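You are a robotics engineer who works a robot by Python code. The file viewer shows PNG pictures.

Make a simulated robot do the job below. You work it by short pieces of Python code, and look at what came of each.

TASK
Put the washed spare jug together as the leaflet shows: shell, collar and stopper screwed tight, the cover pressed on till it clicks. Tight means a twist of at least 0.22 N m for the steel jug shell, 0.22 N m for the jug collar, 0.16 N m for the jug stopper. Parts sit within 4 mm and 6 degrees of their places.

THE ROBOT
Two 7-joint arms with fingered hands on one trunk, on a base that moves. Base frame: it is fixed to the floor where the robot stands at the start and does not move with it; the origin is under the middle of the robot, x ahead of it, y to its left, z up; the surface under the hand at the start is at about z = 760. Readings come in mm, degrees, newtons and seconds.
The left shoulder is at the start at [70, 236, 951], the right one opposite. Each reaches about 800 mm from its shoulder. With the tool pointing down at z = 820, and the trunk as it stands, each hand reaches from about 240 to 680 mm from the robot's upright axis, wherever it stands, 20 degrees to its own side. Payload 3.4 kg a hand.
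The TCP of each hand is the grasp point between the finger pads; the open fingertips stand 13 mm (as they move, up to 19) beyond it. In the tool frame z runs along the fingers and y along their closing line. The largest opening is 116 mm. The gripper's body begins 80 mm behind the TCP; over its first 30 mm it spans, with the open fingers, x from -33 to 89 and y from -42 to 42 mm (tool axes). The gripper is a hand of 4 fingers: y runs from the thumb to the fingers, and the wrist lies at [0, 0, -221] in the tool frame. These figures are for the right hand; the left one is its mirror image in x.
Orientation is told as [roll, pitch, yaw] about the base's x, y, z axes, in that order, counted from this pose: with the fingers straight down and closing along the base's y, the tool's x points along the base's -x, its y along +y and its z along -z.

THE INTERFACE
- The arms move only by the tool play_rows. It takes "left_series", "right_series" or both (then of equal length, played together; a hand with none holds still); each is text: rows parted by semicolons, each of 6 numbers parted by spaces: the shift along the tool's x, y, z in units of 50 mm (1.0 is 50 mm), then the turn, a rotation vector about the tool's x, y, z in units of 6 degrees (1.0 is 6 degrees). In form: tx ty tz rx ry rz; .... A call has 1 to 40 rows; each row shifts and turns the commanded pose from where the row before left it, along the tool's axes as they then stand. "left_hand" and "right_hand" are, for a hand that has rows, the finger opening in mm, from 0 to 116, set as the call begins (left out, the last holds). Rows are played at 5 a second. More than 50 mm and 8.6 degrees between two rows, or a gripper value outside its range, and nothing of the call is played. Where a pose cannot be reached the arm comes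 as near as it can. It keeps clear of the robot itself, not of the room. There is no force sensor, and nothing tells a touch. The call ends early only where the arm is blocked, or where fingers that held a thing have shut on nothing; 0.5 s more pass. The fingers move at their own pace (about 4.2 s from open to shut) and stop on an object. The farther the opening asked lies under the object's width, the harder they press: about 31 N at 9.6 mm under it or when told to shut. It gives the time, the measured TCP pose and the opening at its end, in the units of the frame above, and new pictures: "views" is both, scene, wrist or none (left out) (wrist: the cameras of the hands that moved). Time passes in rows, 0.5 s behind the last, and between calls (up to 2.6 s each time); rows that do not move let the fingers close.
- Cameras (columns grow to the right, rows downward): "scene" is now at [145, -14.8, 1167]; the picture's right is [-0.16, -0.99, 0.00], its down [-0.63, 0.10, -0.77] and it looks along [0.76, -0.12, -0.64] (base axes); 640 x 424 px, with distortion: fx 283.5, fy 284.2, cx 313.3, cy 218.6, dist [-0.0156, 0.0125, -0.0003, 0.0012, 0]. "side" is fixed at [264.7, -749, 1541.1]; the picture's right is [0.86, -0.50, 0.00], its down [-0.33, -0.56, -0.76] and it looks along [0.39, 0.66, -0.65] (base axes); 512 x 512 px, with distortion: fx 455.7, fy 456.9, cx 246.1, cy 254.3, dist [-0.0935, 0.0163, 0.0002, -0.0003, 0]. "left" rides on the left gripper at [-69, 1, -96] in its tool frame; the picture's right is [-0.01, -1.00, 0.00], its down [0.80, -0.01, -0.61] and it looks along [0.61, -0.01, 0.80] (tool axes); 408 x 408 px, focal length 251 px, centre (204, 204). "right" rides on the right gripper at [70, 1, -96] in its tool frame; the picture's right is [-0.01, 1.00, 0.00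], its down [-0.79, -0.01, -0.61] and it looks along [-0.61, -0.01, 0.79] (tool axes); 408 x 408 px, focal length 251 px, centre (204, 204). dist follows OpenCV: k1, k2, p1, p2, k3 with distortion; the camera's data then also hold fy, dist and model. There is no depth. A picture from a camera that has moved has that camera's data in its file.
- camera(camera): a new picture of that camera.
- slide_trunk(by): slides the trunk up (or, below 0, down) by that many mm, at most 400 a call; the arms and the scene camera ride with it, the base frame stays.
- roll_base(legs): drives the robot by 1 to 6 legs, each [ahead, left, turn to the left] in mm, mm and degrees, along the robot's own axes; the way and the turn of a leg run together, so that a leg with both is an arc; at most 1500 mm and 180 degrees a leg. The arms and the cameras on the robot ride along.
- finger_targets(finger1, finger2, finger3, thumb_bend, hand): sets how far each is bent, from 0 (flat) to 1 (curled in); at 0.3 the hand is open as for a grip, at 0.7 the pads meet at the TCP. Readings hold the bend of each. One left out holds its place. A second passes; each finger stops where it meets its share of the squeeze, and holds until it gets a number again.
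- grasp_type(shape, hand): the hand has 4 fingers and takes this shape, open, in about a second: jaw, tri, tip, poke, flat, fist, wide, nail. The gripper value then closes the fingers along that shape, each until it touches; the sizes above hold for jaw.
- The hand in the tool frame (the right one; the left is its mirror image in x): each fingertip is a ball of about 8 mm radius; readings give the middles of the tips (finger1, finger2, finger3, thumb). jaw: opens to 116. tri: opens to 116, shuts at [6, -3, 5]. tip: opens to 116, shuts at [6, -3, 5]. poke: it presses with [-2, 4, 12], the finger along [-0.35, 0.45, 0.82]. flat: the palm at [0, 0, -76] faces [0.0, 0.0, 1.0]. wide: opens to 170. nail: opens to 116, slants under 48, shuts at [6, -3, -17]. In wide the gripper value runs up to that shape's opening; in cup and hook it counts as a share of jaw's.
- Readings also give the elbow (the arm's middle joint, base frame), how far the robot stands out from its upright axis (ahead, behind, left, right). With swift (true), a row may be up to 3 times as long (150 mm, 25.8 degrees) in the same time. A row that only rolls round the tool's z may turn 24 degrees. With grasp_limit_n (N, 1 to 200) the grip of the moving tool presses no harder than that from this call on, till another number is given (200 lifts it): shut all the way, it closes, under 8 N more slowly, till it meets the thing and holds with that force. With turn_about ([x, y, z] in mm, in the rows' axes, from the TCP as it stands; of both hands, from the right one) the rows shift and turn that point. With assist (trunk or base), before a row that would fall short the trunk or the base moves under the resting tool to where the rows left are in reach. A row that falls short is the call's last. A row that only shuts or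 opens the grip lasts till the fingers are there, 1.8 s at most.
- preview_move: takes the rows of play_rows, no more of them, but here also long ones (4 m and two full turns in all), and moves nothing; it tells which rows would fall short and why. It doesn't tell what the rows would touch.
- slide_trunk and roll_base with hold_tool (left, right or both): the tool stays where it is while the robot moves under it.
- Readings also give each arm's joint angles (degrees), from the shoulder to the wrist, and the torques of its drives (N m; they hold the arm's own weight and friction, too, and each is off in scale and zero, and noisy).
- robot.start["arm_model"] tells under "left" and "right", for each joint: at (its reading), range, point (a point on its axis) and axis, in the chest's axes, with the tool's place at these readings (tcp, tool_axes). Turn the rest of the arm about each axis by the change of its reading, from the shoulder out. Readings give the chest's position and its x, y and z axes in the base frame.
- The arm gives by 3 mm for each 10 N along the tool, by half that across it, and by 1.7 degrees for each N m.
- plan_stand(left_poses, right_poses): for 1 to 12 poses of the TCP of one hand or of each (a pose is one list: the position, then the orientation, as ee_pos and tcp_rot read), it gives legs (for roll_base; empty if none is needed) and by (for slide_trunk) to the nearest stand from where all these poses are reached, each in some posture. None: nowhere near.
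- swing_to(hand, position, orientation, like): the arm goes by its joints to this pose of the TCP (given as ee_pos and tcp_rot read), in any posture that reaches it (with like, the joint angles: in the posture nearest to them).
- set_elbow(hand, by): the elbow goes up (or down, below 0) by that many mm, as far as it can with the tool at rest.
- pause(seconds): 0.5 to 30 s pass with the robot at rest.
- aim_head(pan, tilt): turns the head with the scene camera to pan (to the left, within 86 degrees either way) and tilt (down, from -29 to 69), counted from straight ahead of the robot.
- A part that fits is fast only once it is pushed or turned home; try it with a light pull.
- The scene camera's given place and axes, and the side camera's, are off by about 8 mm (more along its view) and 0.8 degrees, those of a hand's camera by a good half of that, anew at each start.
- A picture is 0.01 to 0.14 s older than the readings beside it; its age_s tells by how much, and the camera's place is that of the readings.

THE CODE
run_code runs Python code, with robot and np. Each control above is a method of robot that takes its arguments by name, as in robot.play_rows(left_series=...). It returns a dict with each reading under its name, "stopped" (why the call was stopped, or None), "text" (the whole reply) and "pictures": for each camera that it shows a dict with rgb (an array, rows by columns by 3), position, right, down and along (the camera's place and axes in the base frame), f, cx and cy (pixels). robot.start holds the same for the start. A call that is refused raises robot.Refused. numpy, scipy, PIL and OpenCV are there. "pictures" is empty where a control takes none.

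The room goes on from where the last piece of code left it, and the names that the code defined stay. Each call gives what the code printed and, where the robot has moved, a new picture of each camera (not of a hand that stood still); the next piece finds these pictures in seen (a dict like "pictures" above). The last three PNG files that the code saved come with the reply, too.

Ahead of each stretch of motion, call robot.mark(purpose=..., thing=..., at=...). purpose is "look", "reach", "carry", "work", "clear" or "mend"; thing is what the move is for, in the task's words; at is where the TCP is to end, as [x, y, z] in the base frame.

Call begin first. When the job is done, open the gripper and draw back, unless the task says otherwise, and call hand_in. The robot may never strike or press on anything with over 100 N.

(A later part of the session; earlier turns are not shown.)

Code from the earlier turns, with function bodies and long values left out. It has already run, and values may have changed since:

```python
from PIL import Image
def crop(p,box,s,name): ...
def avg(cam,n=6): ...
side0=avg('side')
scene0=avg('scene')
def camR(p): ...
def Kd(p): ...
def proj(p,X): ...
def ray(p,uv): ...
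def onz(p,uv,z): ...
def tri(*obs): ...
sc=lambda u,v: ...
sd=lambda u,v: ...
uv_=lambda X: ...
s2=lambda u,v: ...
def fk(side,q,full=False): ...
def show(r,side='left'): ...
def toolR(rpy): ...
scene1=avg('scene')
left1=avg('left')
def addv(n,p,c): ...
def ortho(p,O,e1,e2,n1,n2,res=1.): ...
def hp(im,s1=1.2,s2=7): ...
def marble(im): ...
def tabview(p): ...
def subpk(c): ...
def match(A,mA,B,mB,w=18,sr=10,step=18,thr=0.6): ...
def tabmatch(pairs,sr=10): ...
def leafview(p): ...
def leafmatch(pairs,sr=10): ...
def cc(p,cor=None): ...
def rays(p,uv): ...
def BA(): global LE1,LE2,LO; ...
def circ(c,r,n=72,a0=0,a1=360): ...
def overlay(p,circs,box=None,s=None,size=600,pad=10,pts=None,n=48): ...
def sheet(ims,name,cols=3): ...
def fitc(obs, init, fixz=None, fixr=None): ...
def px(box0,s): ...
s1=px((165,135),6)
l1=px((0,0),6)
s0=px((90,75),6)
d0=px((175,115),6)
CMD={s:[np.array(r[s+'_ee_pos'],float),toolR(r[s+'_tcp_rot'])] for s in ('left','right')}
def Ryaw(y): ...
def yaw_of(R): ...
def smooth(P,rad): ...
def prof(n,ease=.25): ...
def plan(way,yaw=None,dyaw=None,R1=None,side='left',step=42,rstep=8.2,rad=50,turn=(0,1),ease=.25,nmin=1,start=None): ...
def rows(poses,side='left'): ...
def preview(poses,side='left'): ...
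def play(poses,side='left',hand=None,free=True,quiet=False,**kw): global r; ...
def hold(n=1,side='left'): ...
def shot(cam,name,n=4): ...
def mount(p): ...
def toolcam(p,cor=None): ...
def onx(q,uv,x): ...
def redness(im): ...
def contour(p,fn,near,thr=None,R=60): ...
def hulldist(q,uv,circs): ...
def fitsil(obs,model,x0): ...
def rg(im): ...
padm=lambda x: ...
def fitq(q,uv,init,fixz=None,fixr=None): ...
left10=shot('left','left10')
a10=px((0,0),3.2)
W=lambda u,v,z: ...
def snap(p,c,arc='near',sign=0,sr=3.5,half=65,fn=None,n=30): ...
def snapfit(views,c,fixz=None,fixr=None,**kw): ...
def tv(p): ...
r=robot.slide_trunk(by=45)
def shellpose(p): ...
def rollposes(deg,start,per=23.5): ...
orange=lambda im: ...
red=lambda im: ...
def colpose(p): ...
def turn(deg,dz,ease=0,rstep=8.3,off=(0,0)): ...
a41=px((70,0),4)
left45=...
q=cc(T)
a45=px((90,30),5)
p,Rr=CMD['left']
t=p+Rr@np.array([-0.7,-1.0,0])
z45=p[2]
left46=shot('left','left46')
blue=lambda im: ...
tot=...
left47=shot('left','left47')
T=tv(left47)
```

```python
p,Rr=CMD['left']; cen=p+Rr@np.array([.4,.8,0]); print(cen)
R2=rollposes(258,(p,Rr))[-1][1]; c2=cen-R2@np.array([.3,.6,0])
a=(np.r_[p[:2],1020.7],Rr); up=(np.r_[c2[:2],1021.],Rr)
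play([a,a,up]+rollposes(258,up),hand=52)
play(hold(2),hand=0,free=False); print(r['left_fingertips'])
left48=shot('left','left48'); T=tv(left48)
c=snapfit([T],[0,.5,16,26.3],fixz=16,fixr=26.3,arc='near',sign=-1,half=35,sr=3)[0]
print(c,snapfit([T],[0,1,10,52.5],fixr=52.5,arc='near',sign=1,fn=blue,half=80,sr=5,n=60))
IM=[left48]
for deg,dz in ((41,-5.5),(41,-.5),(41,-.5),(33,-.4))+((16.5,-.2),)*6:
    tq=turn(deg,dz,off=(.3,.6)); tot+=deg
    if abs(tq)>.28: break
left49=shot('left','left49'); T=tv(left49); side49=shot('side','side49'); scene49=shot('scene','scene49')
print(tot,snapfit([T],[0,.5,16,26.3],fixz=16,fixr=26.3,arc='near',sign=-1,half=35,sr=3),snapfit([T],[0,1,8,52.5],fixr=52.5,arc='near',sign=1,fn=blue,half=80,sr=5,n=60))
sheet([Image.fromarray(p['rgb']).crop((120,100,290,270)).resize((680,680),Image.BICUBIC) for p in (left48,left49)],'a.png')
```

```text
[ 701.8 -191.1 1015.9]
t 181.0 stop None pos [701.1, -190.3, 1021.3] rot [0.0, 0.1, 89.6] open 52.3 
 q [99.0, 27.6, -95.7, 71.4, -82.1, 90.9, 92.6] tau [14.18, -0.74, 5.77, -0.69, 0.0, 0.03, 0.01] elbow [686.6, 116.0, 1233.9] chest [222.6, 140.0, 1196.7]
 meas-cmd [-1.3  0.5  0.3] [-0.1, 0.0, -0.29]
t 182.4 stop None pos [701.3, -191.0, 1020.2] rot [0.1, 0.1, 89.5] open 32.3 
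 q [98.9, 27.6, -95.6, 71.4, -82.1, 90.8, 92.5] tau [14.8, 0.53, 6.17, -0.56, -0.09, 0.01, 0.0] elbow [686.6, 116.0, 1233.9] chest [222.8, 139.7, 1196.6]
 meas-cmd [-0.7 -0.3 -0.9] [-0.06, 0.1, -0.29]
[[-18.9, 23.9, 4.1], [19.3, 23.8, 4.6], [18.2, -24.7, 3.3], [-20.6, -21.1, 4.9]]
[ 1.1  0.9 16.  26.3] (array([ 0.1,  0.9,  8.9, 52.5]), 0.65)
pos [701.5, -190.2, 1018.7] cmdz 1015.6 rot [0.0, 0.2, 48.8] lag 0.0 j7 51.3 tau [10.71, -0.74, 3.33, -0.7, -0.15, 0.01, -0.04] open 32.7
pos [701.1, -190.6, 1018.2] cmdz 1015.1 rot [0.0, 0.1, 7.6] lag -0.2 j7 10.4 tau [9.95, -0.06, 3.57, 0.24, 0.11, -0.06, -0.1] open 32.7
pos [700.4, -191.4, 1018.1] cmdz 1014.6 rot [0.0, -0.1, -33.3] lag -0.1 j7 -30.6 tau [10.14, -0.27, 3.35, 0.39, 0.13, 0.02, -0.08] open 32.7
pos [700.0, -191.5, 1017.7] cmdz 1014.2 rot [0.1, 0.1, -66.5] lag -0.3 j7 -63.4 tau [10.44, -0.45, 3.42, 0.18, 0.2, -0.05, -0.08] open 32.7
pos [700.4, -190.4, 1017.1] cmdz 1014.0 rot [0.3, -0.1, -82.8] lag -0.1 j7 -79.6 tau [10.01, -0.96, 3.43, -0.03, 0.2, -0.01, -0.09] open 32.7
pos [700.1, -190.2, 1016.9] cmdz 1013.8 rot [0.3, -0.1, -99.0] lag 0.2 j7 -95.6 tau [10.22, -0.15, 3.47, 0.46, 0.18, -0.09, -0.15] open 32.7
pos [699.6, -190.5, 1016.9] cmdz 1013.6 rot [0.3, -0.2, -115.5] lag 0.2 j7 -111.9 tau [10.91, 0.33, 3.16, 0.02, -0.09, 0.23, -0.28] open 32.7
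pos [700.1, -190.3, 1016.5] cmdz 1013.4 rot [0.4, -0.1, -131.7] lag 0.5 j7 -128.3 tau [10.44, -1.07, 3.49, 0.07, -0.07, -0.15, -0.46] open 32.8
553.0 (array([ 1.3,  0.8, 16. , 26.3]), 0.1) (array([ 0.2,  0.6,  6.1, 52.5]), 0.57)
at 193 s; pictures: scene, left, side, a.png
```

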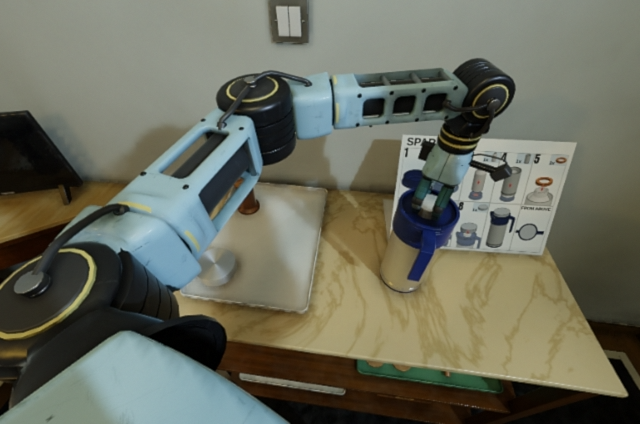

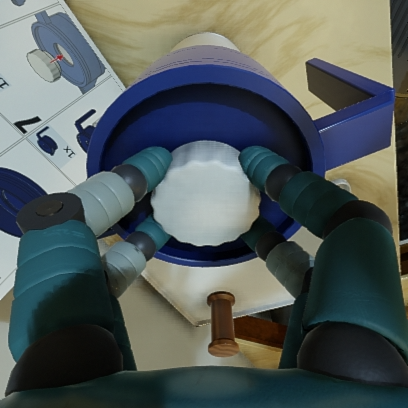

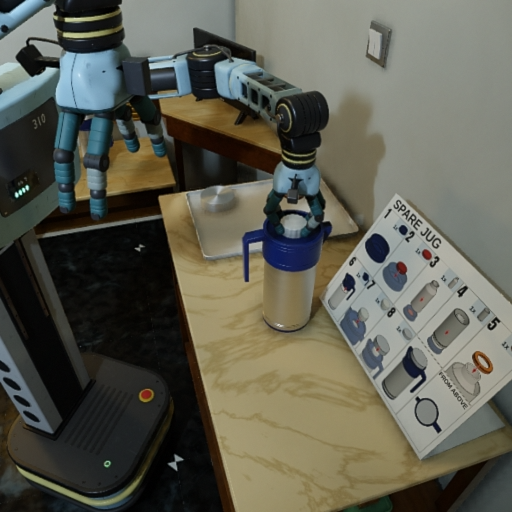

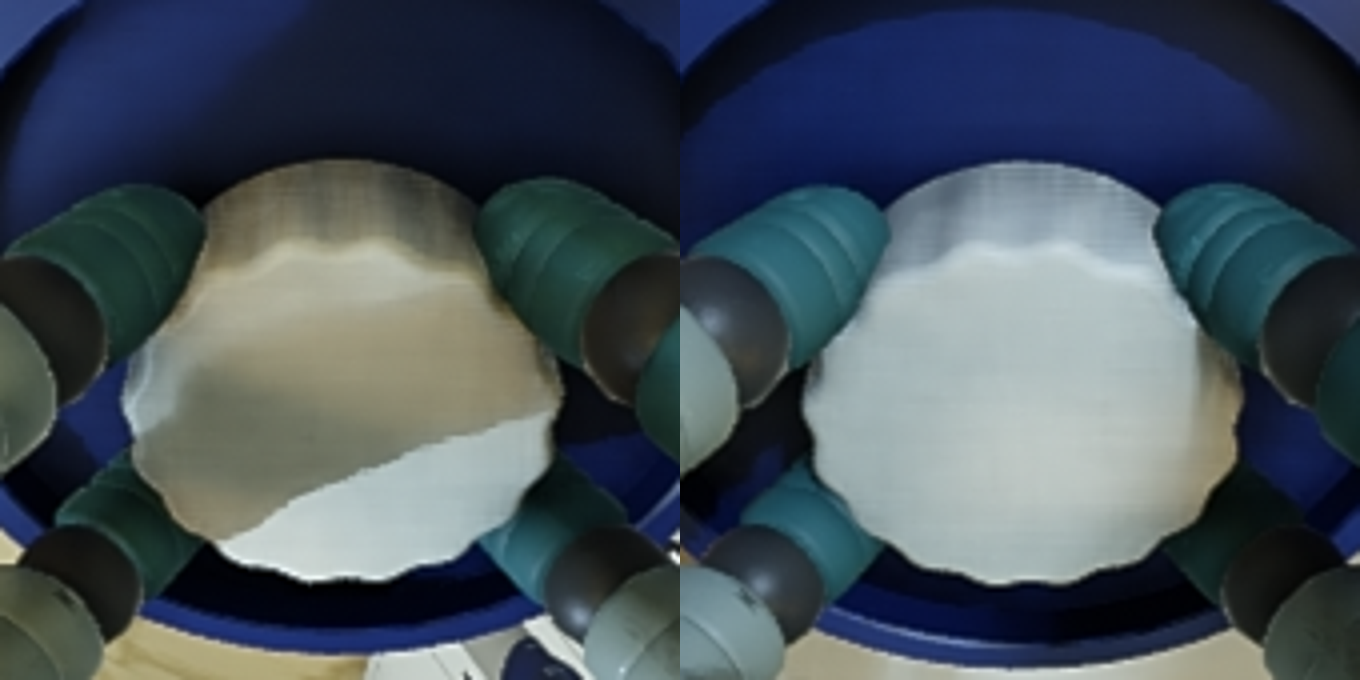

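```python
robot.mark(purpose='clear',thing='jug stopper',at=[701,-191,1048])
p,Rr=CMD['left']; up=(np.r_[p[:2],1017],Rr)
play([up,up]+plan([[p[0],p[1],1048]],start=up,step=18,ease=.3),hand=112,quiet=True)
left50=shot('left','left50'); C50=[CMD['left'][0].copy(),CMD['left'][1].copy()]
sx,sy=775.8,288.3
robot.mark(purpose='reach',thing='jug cover',at=[sx,sy,791])
ps=plan([[712,-90,1062],[sx,sy,930],[sx,sy,826]],yaw=-90,rad=[50,70],step=46,rstep=8.5,ease=.22)
pv=robot.preview_move(left_series=rows(ps))['text']; print(len(ps),pv)
if 'every row' in pv:
    play(ps,hand=116); print(r['left_fingertips'])
    left51=shot('left','left51'); scene51=shot('scene','scene51'); side51=shot('side','side51'); right51=shot('right','right51')
    crop(left50,(70,0,340,270),4,'a.png'); crop(left51,(70,20,340,290),4,'b.png')
```

```text
16 every row is in reach
left fingertips at the last pose, as now bent (base frame): [[839.0, 270.0, 822.0], [839.0, 308.0, 821.0], [710.0, 308.0, 821.0], [711.0, 270.0, 821.0]]
t 198.8 stop None pos [775.4, 288.7, 825.7] rot [0.1, 0.1, -90.1] open 116.6 
 q [88.9, 114.9, -117.1, 114.1, -102.1, 64.2, -128.8] tau [0.74, -0.07, 5.32, 1.12, -0.04, 0.02, 0.01] elbow [581.1, 481.4, 1184.8] chest [222.2, 142.2, 1196.0]
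 meas-cmd [-0.4  0.4 -0.3] [0.1, -0.1, -0.1]
[[-19.9, 66.5, 3.5], [19.0, 67.0, 5.0], [18.4, -65.8, 4.7], [-19.2, -65.8, 4.6]]
at 199 s; pictures: scene, left, side, a.png, b.png
```

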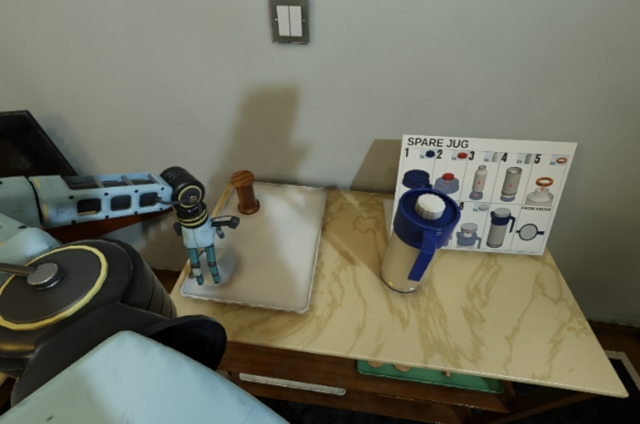

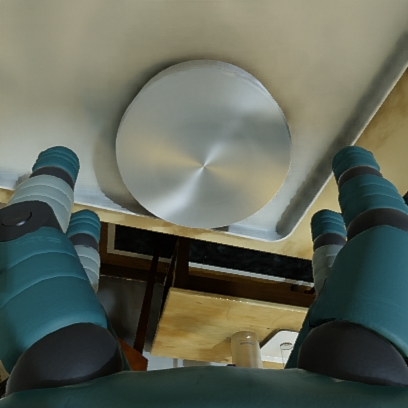

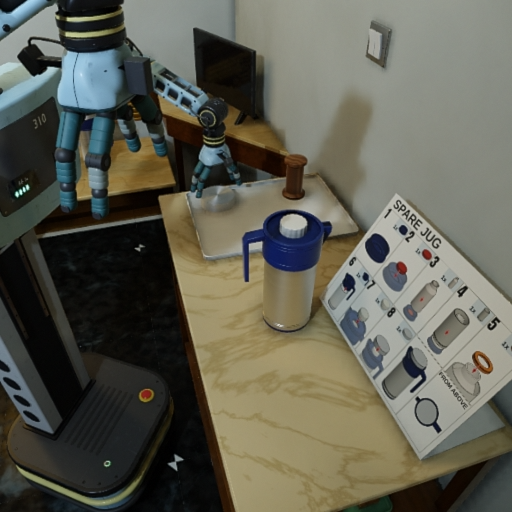

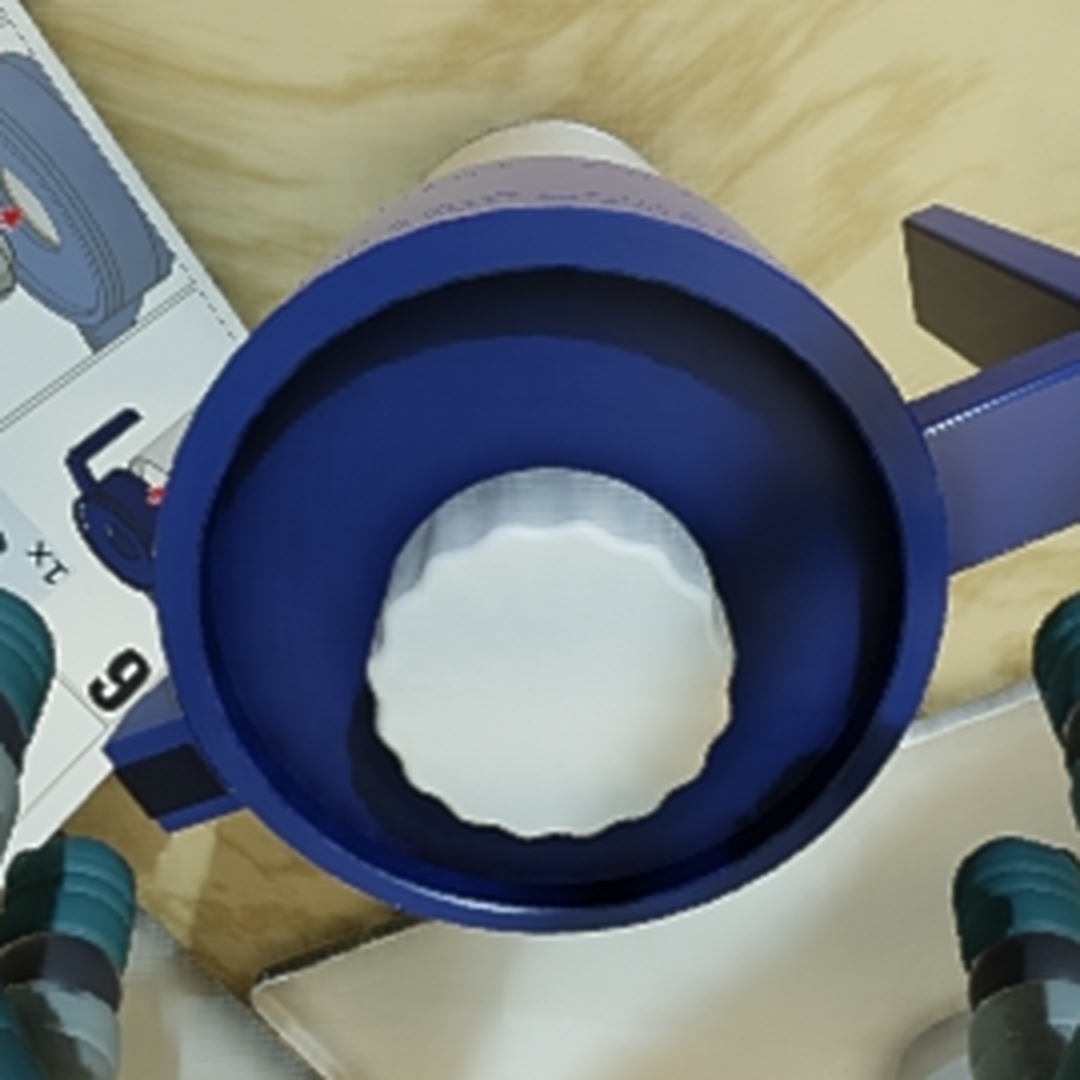

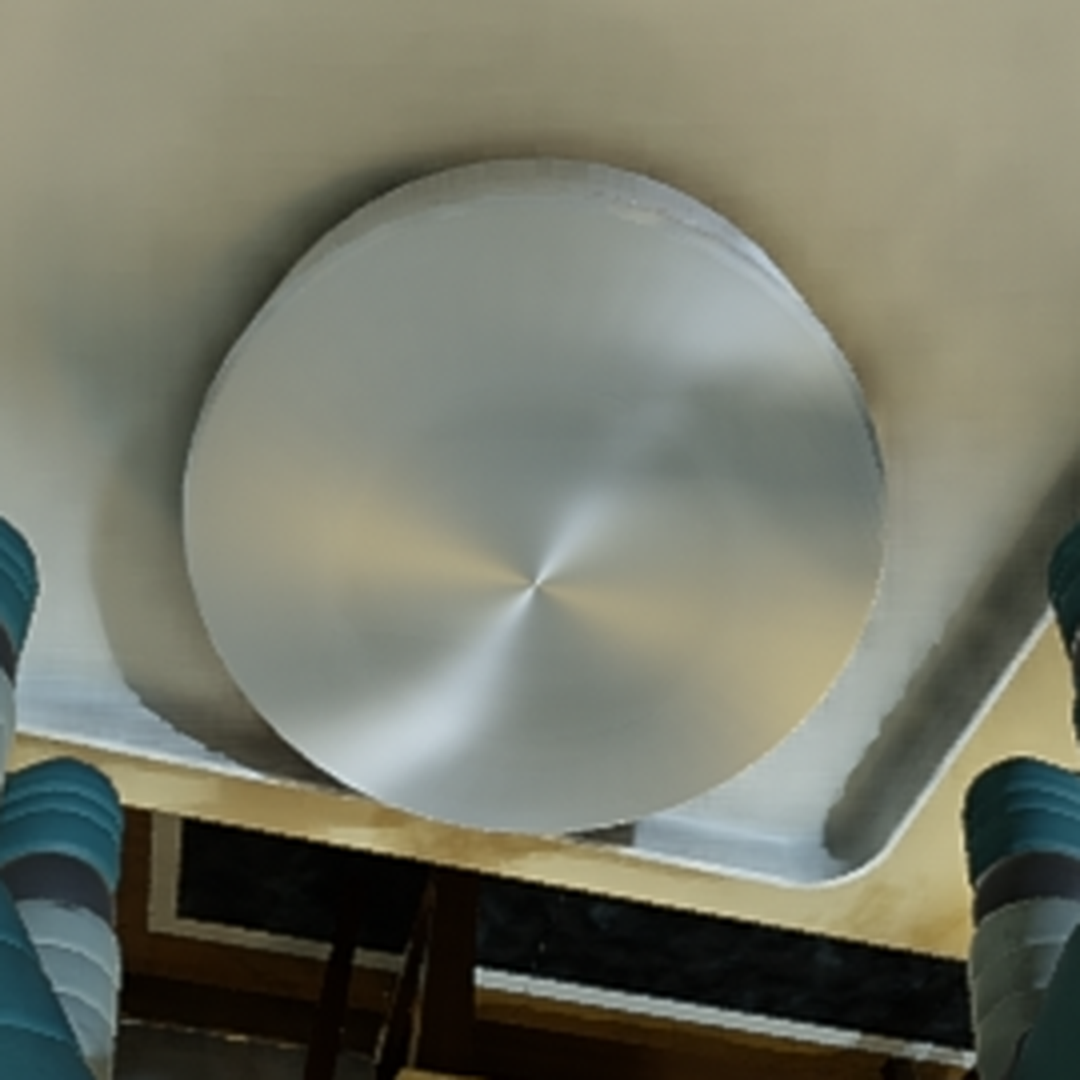

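```python
T=tv(left50); q=cc(T)
c,e=snapfit([T],[0,.5,38,58.5],fixr=58.5,arc='all',sign=1,fn=red,sr=4,n=80); print('collar',c,e, C50[0]+C50[1]@c[:3])
print('inner',snapfit([T],[0,1,38,52.5],fixz=c[2],arc='near',sign=1,fn=blue,half=100,sr=5,n=60))
for z in (26,27,28,29): print('stopper top',fitq(q,a41(367,668,736,660,520,838,590,834,515,523,583,520),[0,0,z,26],fixz=z))
for z in (44,46,48): print('hb',snapfit([T],[0,.5,z,26.3],fixz=z,arc='near',sign=-1,half=60,sr=3))
print('floor far edge',[fitq(q,a41(550,882,450,868,650,868),[0,0,z,52.5],fixz=z,fixr=52.5)[0] for z in (44,46,48)])
a51=px((70,20),4); q=toolcam(left51)
t51=a51(182,505,886,500,535,833,290,745,790,738)
for z in (32,33.5,35):
    v=rays(q,a51(537,584))[0]; print('cover',fitq(q,t51,[0,0,z,50],fixz=z),q['position']+v*(z-q['position'][2])/v[2])
for z in (58,60): print('bot',fitq(q,a51(535,157,350,217,720,215),[0,0,z,50],fixz=z,fixr=51))
print(tri((cc(left10),a10(347,250)[0]),(cc(left1),l1(416,639)[0]),(cc(scene1),s1(270,711)[0]),(cc(side0),d0(253,479)[0]),(cc(scene0),s0(345,677)[0]),(cc(left51),a51(537,584)[0])))
```

```text
collar [-0.2 -0.6 38.  58.5] 0.54 [ 700.7 -190.4 1009.7]
inner (array([-0.1, -0.8, 38. , 52.4]), 0.27)
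stopper top (array([-0.3, -0.5, 26. , 26. ]), 0.12)
stopper top (array([ 0.3, -0.6, 27. , 26.3]), 0.12)
stopper top (array([ 0.9, -0.6, 28. , 26.5]), 0.12)
stopper top (array([ 1.5, -0.6, 29. , 26.7]), 0.12)
hb (array([-0.5, -0.6, 44. , 26. ]), 0.09)
hb (array([ 0.5, -0.6, 46. , 26.4]), 0.09)
hb (array([ 1.5, -0.7, 48. , 26.7]), 0.09)
floor far edge [array([-1.9, -1. , 44. , 52.5]), array([-0.1, -1.1, 46. , 52.5]), array([ 1.7, -1.1, 48. , 52.5])]
cover (array([-2.5,  1.8, 32. , 50.1]), 0.16) [-2.2  1.5 32. ]
cover (array([-1.7,  1.8, 33.5, 50.7]), 0.16) [-1.4  1.5 33.5]
cover (array([-0.8,  1.8, 35. , 51.2]), 0.17) [-0.6  1.5 35. ]
bot (array([-1.8,  1.5, 58. , 51. ]), 0.06)
bot (array([-1.6,  1.5, 60. , 51. ]), 0.03)
(array([775.5, 287.2, 791.8]), [0.5, 1.6, 0.6, 0.6, 0.3, 0.5])
at 199 s; pictures: none, as the robot has not moved
```

```python
p,Rr=CMD['left']; t=p+Rr@np.array([-1.4,1.6,0])
play(plan([t-[0,0,10],t-[0,0,35.3]],step=15,rad=6),hand=110)
play(hold(2),hand=0,free=False); print(r['left_fingertips'],r['left_bend'])
left52=shot('left','left52'); COVZ=CMD['left'][0][2]
robot.mark(purpose='carry',thing='jug cover',at=[700.8,-190.5,1026])
p=CMD['left'][0]; tx,ty=700.8,-190.5
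ps=plan([[p[0],p[1],900],[712,-50,1072],[tx,ty,1072],[tx,ty,1042]],rad=[70,50,20],step=42)
pv=robot.preview_move(left_series=rows(ps))['text']; print(len(ps),pv)
if 'every row' in pv and 85<r['left_opening']<100:
    play(ps); print(r['left_fingertips'])
    left53=shot('left','left53'); scene53=shot('scene','scene53',6); side53=shot('side','side53',6); right53=shot('right','right53',6)
    crop(left52,(60,20,350,310),3,'a.png'); crop(left53,(60,20,350,310),4,'b.png')
    t=CMD['left'][0]
    sheet([overlay(p,[[700.8,-190.5,1009.7,58.5],[700.8,-190.5,t[2]+1.5,50.8],[700.8,-190.5,t[2]-24.5,50.8]],size=700,n=16) for p in (scene53,side53)],'c.png')
```

```text
t 200.0 stop None pos [776.4, 286.9, 789.9] rot [0.0, 0.1, -90.0] open 110.6 
 q [87.2, 109.7, -122.5, 109.7, -102.5, 56.9, -127.1] tau [1.06, 0.28, 4.8, 0.67, -0.02, -0.08, -0.03] elbow [599.4, 473.0, 1181.7] chest [222.6, 142.2, 1195.9]
 meas-cmd [-0.9 -0.1 -0.7] [0.1, -0.0, 0.04]
t 201.6 stop None pos [776.2, 287.0, 790.3] rot [0.1, 0.1, -90.0] open 90.0 
 q [87.2, 109.8, -122.5, 109.8, -102.6, 56.8, -127.1] tau [1.43, 0.69, 5.16, 1.01, 0.01, 0.0, -0.01] elbow [599.4, 473.0, 1181.7] chest [222.3, 142.2, 1196.0]
 meas-cmd [-0.8  0.  -0.1] [0.06, -0.1, 0.02]
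[[-18.4, 52.5, 5.1], [19.1, 52.5, 4.9], [19.1, -51.7, 5.3], [-20.0, -51.0, 5.0]] [0.4, 0.39, 0.4, 0.39]
20 every row is in reach
left fingertips at the last pose, as now bent (base frame): [[752.0, -209.0, 1038.0], [753.0, -171.0, 1038.0], [648.0, -171.0, 1038.0], [649.0, -210.0, 1038.0]]
t 207.1 stop None pos [700.1, -189.8, 1042.3] rot [-0.2, 0.2, -90.1] open 90.0 
 q [99.2, 27.4, -92.1, 70.8, -82.9, 94.6, -87.0] tau [14.48, 0.22, 5.79, -0.47, 0.02, -0.04, -0.01] elbow [684.8, 119.6, 1236.9] chest [222.2, 140.5, 1197.6]
 meas-cmd [-0.7  0.7  0.3] [0.2, 0.2, -0.08]
[[-18.4, 52.5, 5.1], [19.1, 52.5, 4.9], [19.1, -51.7, 5.3], [-18.8, -51.2, 5.5]]
at 207 s; pictures: scene, left, side, a.png, b.png, c.png
```

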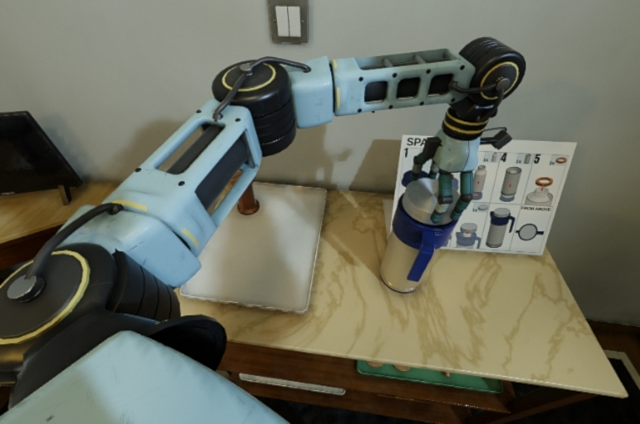

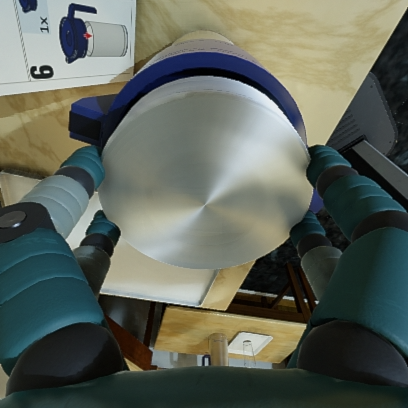

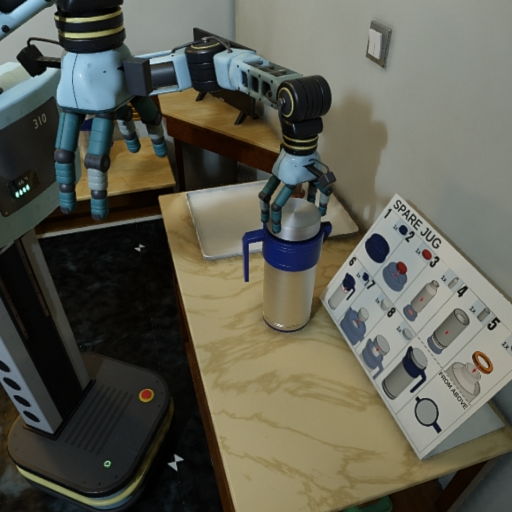

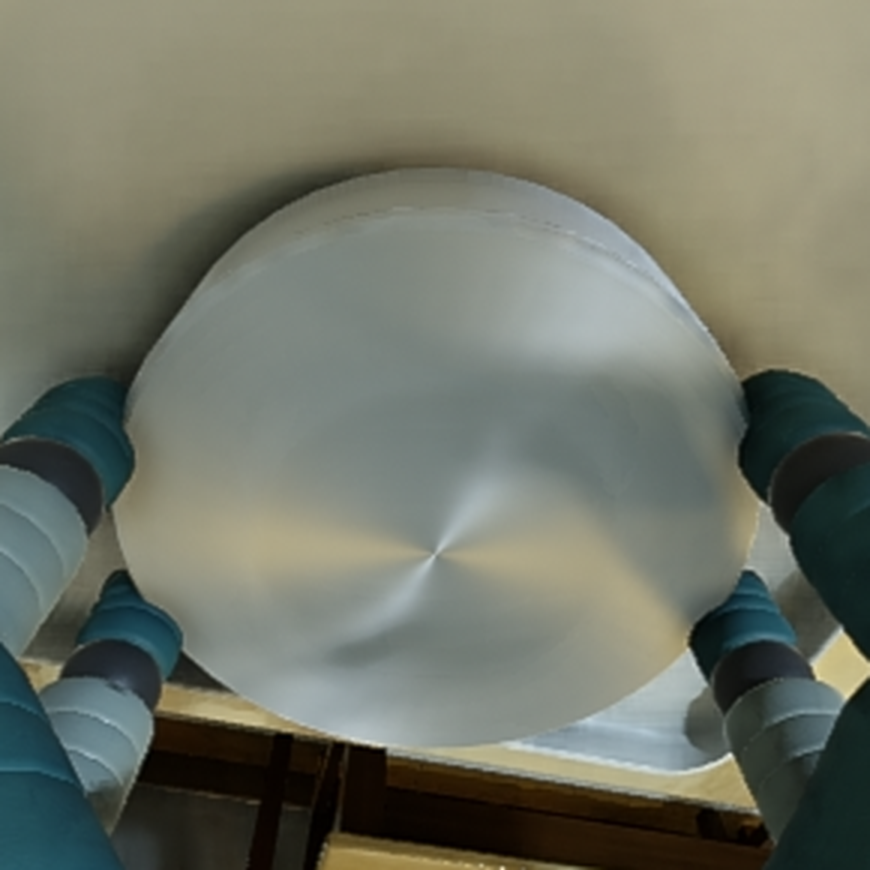

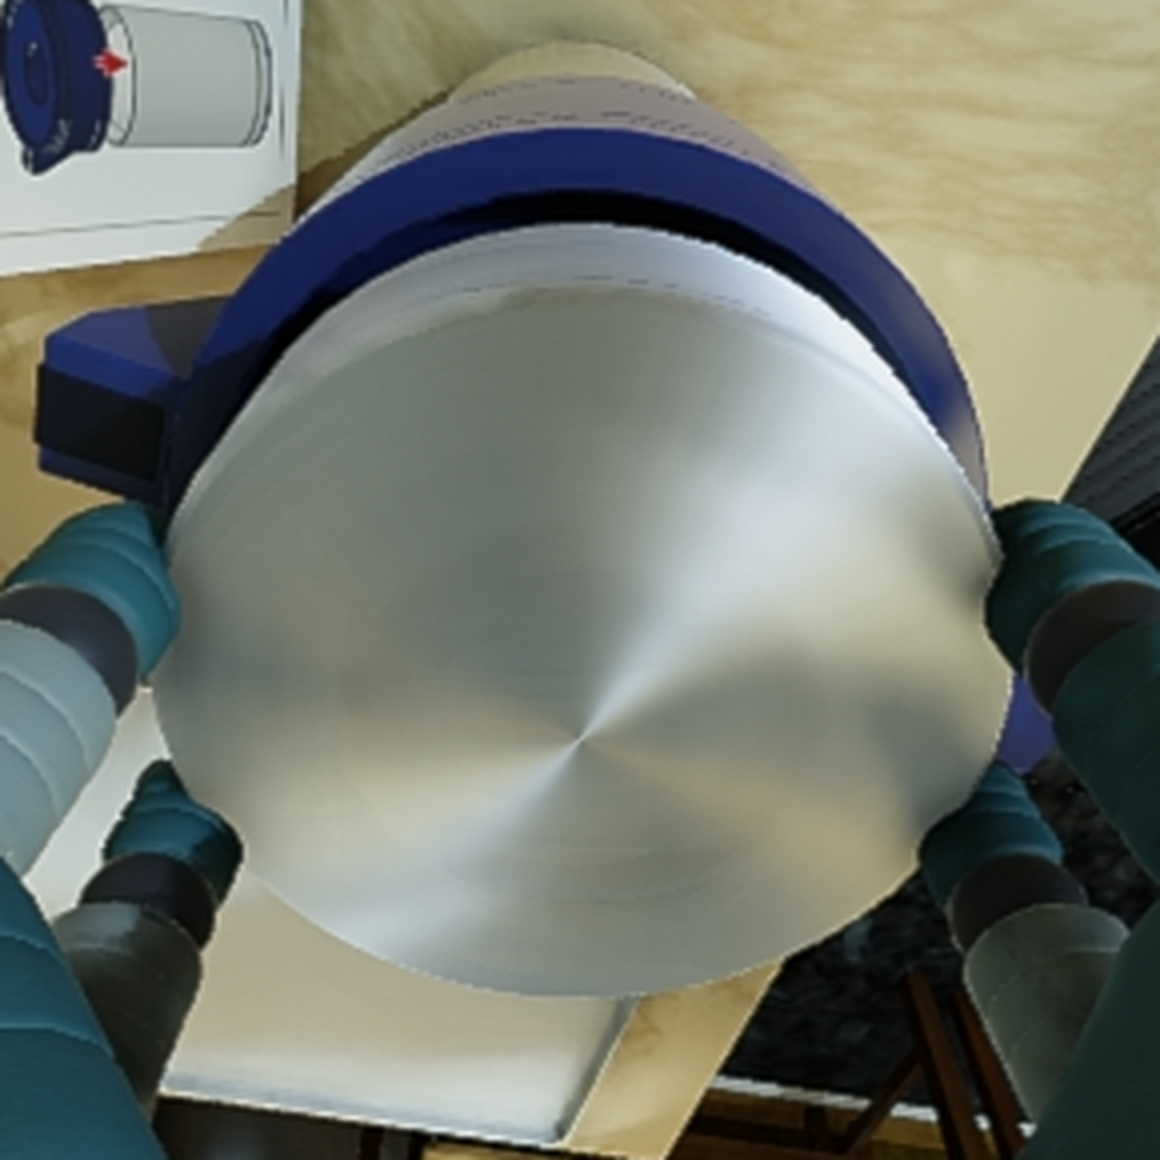

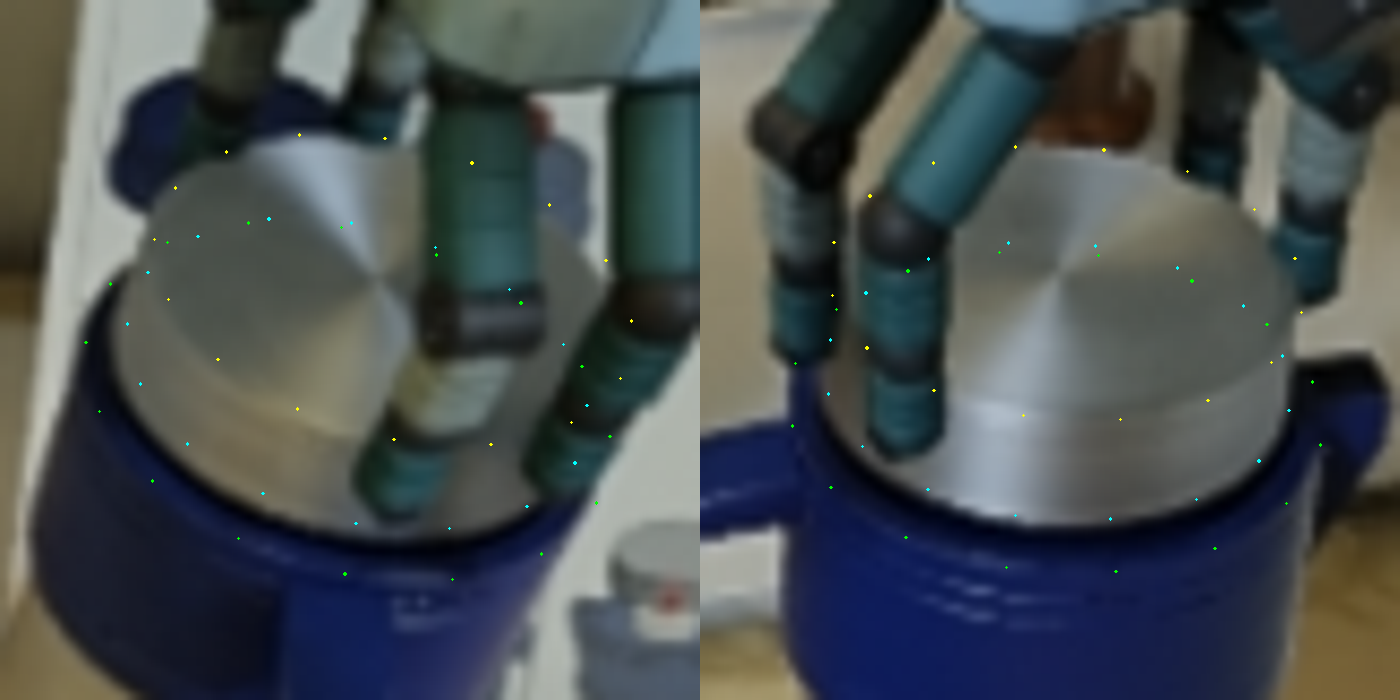

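```python
T=tv(left53); q=cc(T); a53=px((60,20),4)
print('cover bot',snapfit([T],[0,.5,24.5,51],fixz=24.5,arc='near',sign=-1,half=50,sr=3))
for z in (32,33): print('collar',snapfit([T],[0,.5,z,58.5],fixz=z,arc='near',sign=1,fn=red,half=55,sr=4),snapfit([T],[0,.5,z,52.4],fixz=z,fixr=52.4,arc='near',sign=1,fn=blue,half=45,sr=3))
v=rays(q,a53(581,740))[0]; print(q['position']+v*(-1.5-q['position'][2])/v[2])
print(fitq(q,a53(152,690,1013,680,580,996,300,910,860,910),[0,0,-1.5,50.8],fixr=50.8))
```

```text
cover bot (array([-0. ,  1. , 24.5, 51.2]), 0.12)
collar (array([-1. ,  1.5, 32. , 58.3]), 0.16) (array([-0.9,  1.4, 32. , 52.4]), 0.24)
collar (array([-0.4,  1.5, 33. , 58.8]), 0.18) (array([-0.7,  1.4, 33. , 52.4]), 0.26)
[ 0.4  1.1 -1.5]
(array([-0.3,  1. , -0.4, 50.8]), 0.11)
at 207 s; pictures: none, as the robot has not moved
```

```python
p,Rr=CMD['left']; t=p+Rr@np.array([-0.8,0.45,0]); z53=p[2]
def covstate(name):
    im=shot('left',name); T=tv(im); q=cc(T)
    print(' cover bot',snapfit([T],[0,1,24.5,51.2],fixr=51.2,arc='near',sign=-1,half=50,sr=3),'collar',snapfit([T],[0,1,18,58.5],fixr=58.5,arc='near',sign=1,fn=red,half=55,sr=4), 'cover far',snapfit([T],[0,1,-.4,50.8],fixr=50.8,fixz=-.4,arc='far',sign=0,half=45,sr=3))
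    return im
play(plan([t-[0,0,4],t-[0,0,17]],step=5,rad=2),free=False); left54=covstate('left54')
robot.mark(purpose='work',thing='jug cover',at=[700.5,-191,1026])
play(plan([t-[0,0,25.5]],step=3,ease=0),free=False); left55=covstate('left55'); print(z53,r['left_fingertips'])
side55=shot('side','side55'); scene55=shot('scene','scene55')
sheet([Image.fromarray(p['rgb']).crop((60,20,350,310)).resize((725,725),Image.BICUBIC) for p in (left54,left55)],'a.png')
```

```text
t 208.8 stop None pos [698.7, -190.2, 1028.5] rot [0.2, 0.1, -90.1] open 90.0 
 q [98.0, 27.2, -92.7, 70.9, -83.9, 93.1, -86.9] tau [10.44, -0.98, 3.58, -0.19, 0.34, -0.12, -0.04] elbow [686.3, 115.7, 1230.4] chest [222.0, 141.9, 1197.1]
 meas-cmd [-2.3  0.9  3.4] [0.1, -0.2, -0.05]
 cover bot (array([ 0.1,  1. , 22.4, 51.2]), 0.15) collar (array([ 0.5,  1. , 20.1, 58.5]), 0.23) cover far (array([ 1.3,  0.5, -0.4, 50.8]), 0.77)
t 209.8 stop None pos [699.5, -190.4, 1027.5] rot [0.3, -0.2, -90.0] open 89.7 
 q [97.7, 27.2, -92.7, 70.6, -84.1, 92.8, -87.2] tau [1.72, -1.33, -1.5, 0.45, 0.3, -0.13, -0.02] elbow [687.0, 113.6, 1231.9] chest [218.7, 141.8, 1197.4]
 meas-cmd [-1.5  0.7 10.9] [-0.2, -0.3, 0.05]
 cover bot (array([ 0.1,  1. , 21.4, 51.2]), 0.16) collar (array([ 0.6,  1.1, 19.6, 58.5]), 0.22) cover far (array([ 2.4,  0.5, -0.4, 50.8]), 0.89)
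1042.105 [[-18.4, 52.5, 5.1], [19.1, 52.5, 4.9], [20.1, -50.0, 5.6], [-18.8, -51.2, 5.5]]
at 210 s; pictures: scene, left, side, a.png
```

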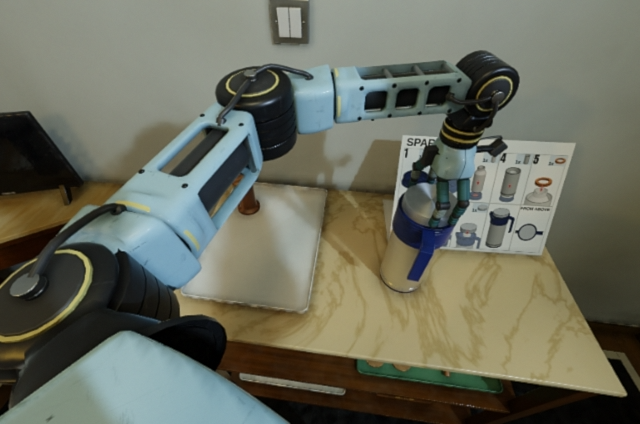

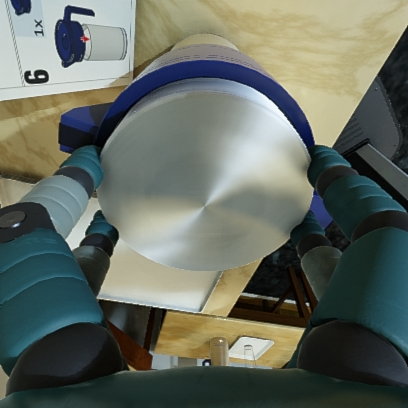

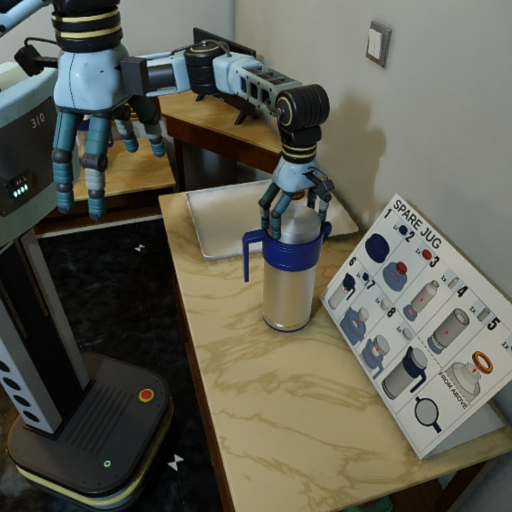

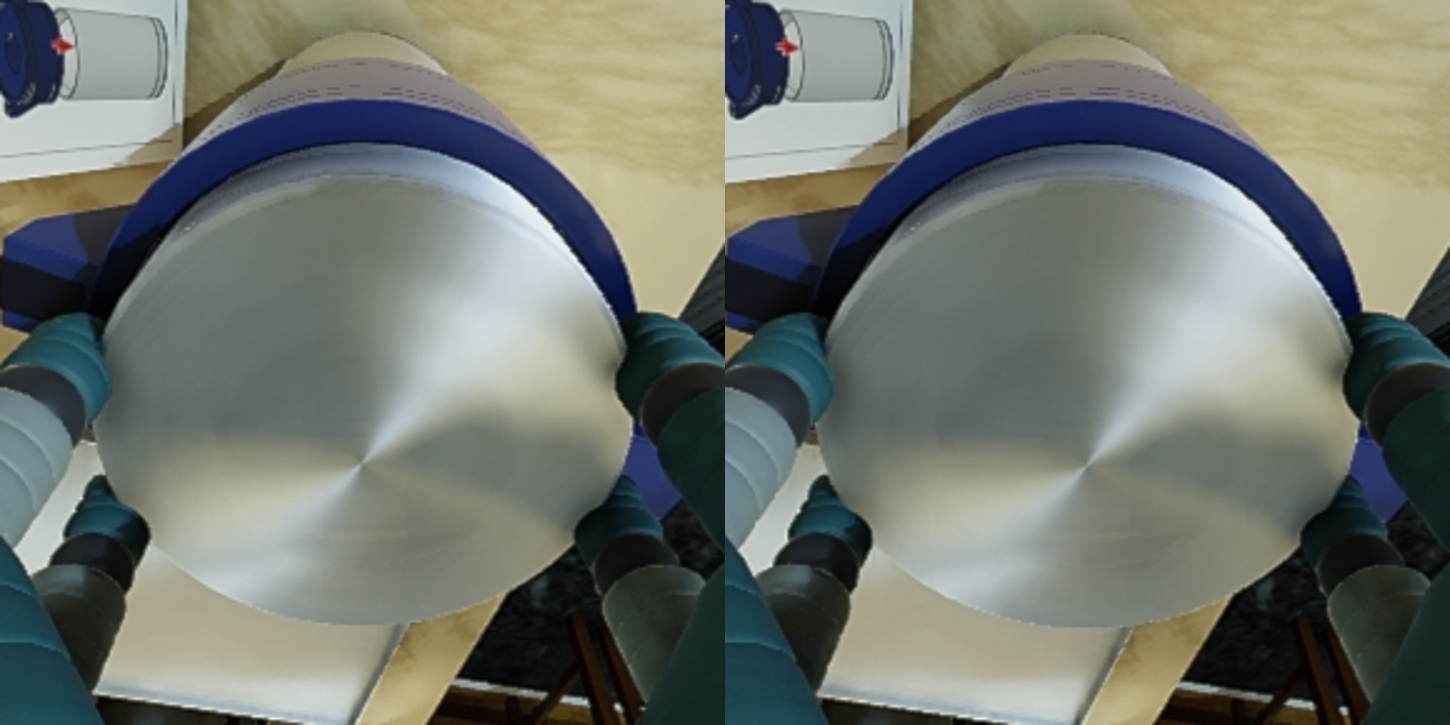

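```python
zprev=r['left_ee_pos'][2]
for i in range(2):
    p,Rr=CMD['left']
    play([(p-[0,0,1.5],Rr),(p-[0,0,3],Rr)],free=False); im=covstate('left56')
    if zprev-r['left_ee_pos'][2]>2: break
left56=im
sheet([Image.fromarray(p['rgb']).crop((60,20,350,310)).resize((725,725),Image.BICUBIC) for p in (left55,left56)],'a.png')
```

```text
t 210.3 stop None pos [699.3, -190.4, 1027.3] rot [0.3, -0.3, -90.0] open 89.5 
 q [97.6, 27.1, -92.7, 70.5, -84.2, 92.8, -87.2] tau [-0.76, -1.47, -2.87, 0.66, 0.41, -0.17, -0.02] elbow [687.0, 113.6, 1231.9] chest [218.2, 142.3, 1197.2]
 meas-cmd [-1.7  0.7 13.7] [-0.3, -0.3, 0.05]
 cover bot (array([ 0.1,  1.1, 21.5, 51.2]), 0.17) collar (array([ 0.6,  1.1, 19.3, 58.5]), 0.22) cover far (array([ 2.5,  0.3, -0.4, 50.8]), 0.93)
t 210.8 stop None pos [699.2, -190.5, 1027.1] rot [0.3, -0.3, -90.0] open 89.4 
 q [97.5, 27.0, -92.7, 70.3, -84.2, 92.7, -87.3] tau [-2.84, -1.43, -4.05, 1.39, 0.5, -0.25, 0.04] elbow [683.5, 114.2, 1230.7] chest [218.6, 143.1, 1197.1]
 meas-cmd [-1.8  0.6 16.5] [-0.3, -0.3, 0.05]
 cover bot (array([ 0.2,  1.1, 21.5, 51.2]), 0.16) collar (array([ 0.6,  1.2, 19.2, 58.5]), 0.2) cover far (array([ 3. ,  0.6, -0.4, 50.8]), 0.78)
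at 211 s; pictures: scene, side, a.png
```

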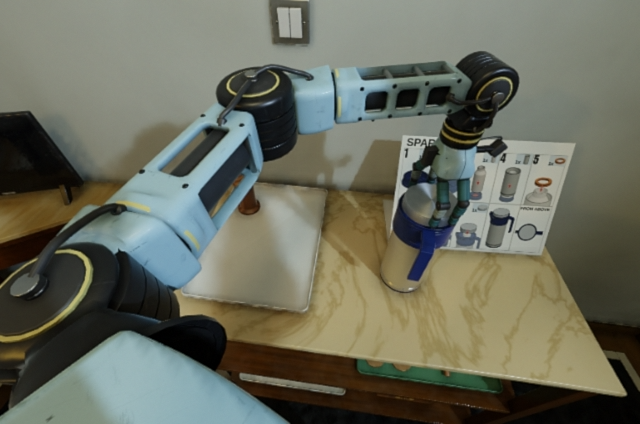

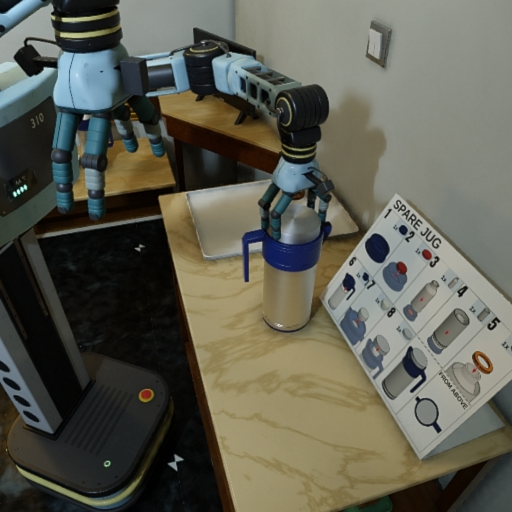

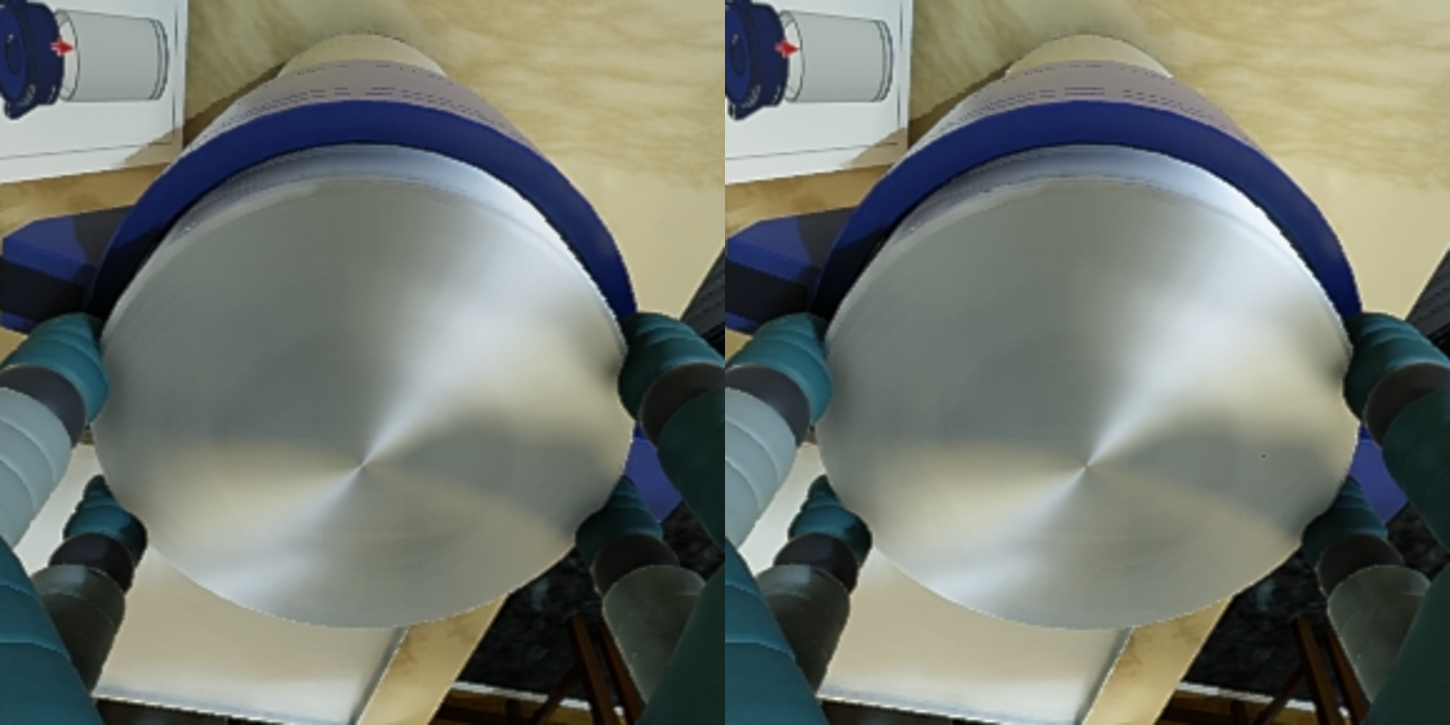

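```python
p,Rr=CMD['left']
play([(np.r_[p[:2]+[-.7,.3],z],Rr) for z in (1016,1022,1026.5,1029,1031,1032.5)],free=False); left57=covstate('left57')
side57=shot('side','side57'); scene57=shot('scene','scene57')
sheet([Image.fromarray(p['rgb']).crop((60,20,350,310)).resize((725,725),Image.BICUBIC) for p in (left54,left57)],'a.png')
C=[[702.3,-189.9,764,54.6]]
sheet([overlay(p,C,size=500,n=12) for p in (side55,side57)],'b.png')
```

```text
t 212.5 stop None pos [700.2, -189.9, 1031.2] rot [-0.3, 0.0, -90.0] open 89.8 
 q [98.1, 27.4, -92.2, 71.4, -83.6, 93.6, -86.6] tau [18.29, 0.45, 8.48, -0.79, 0.06, 0.01, -0.04] elbow [686.0, 117.2, 1229.6] chest [223.5, 139.5, 1196.1]
 meas-cmd [-0.1  0.9 -1.3] [0.0, 0.3, 0.05]
 cover bot (array([-0. ,  1.1, 22.4, 51.2]), 0.13) collar (array([ 0.5,  1.1, 20.4, 58.5]), 0.27) cover far (array([ 0.4,  0.4, -0.4, 50.8]), 1.2)
at 213 s; pictures: scene, left, side, a.png, b.png
```

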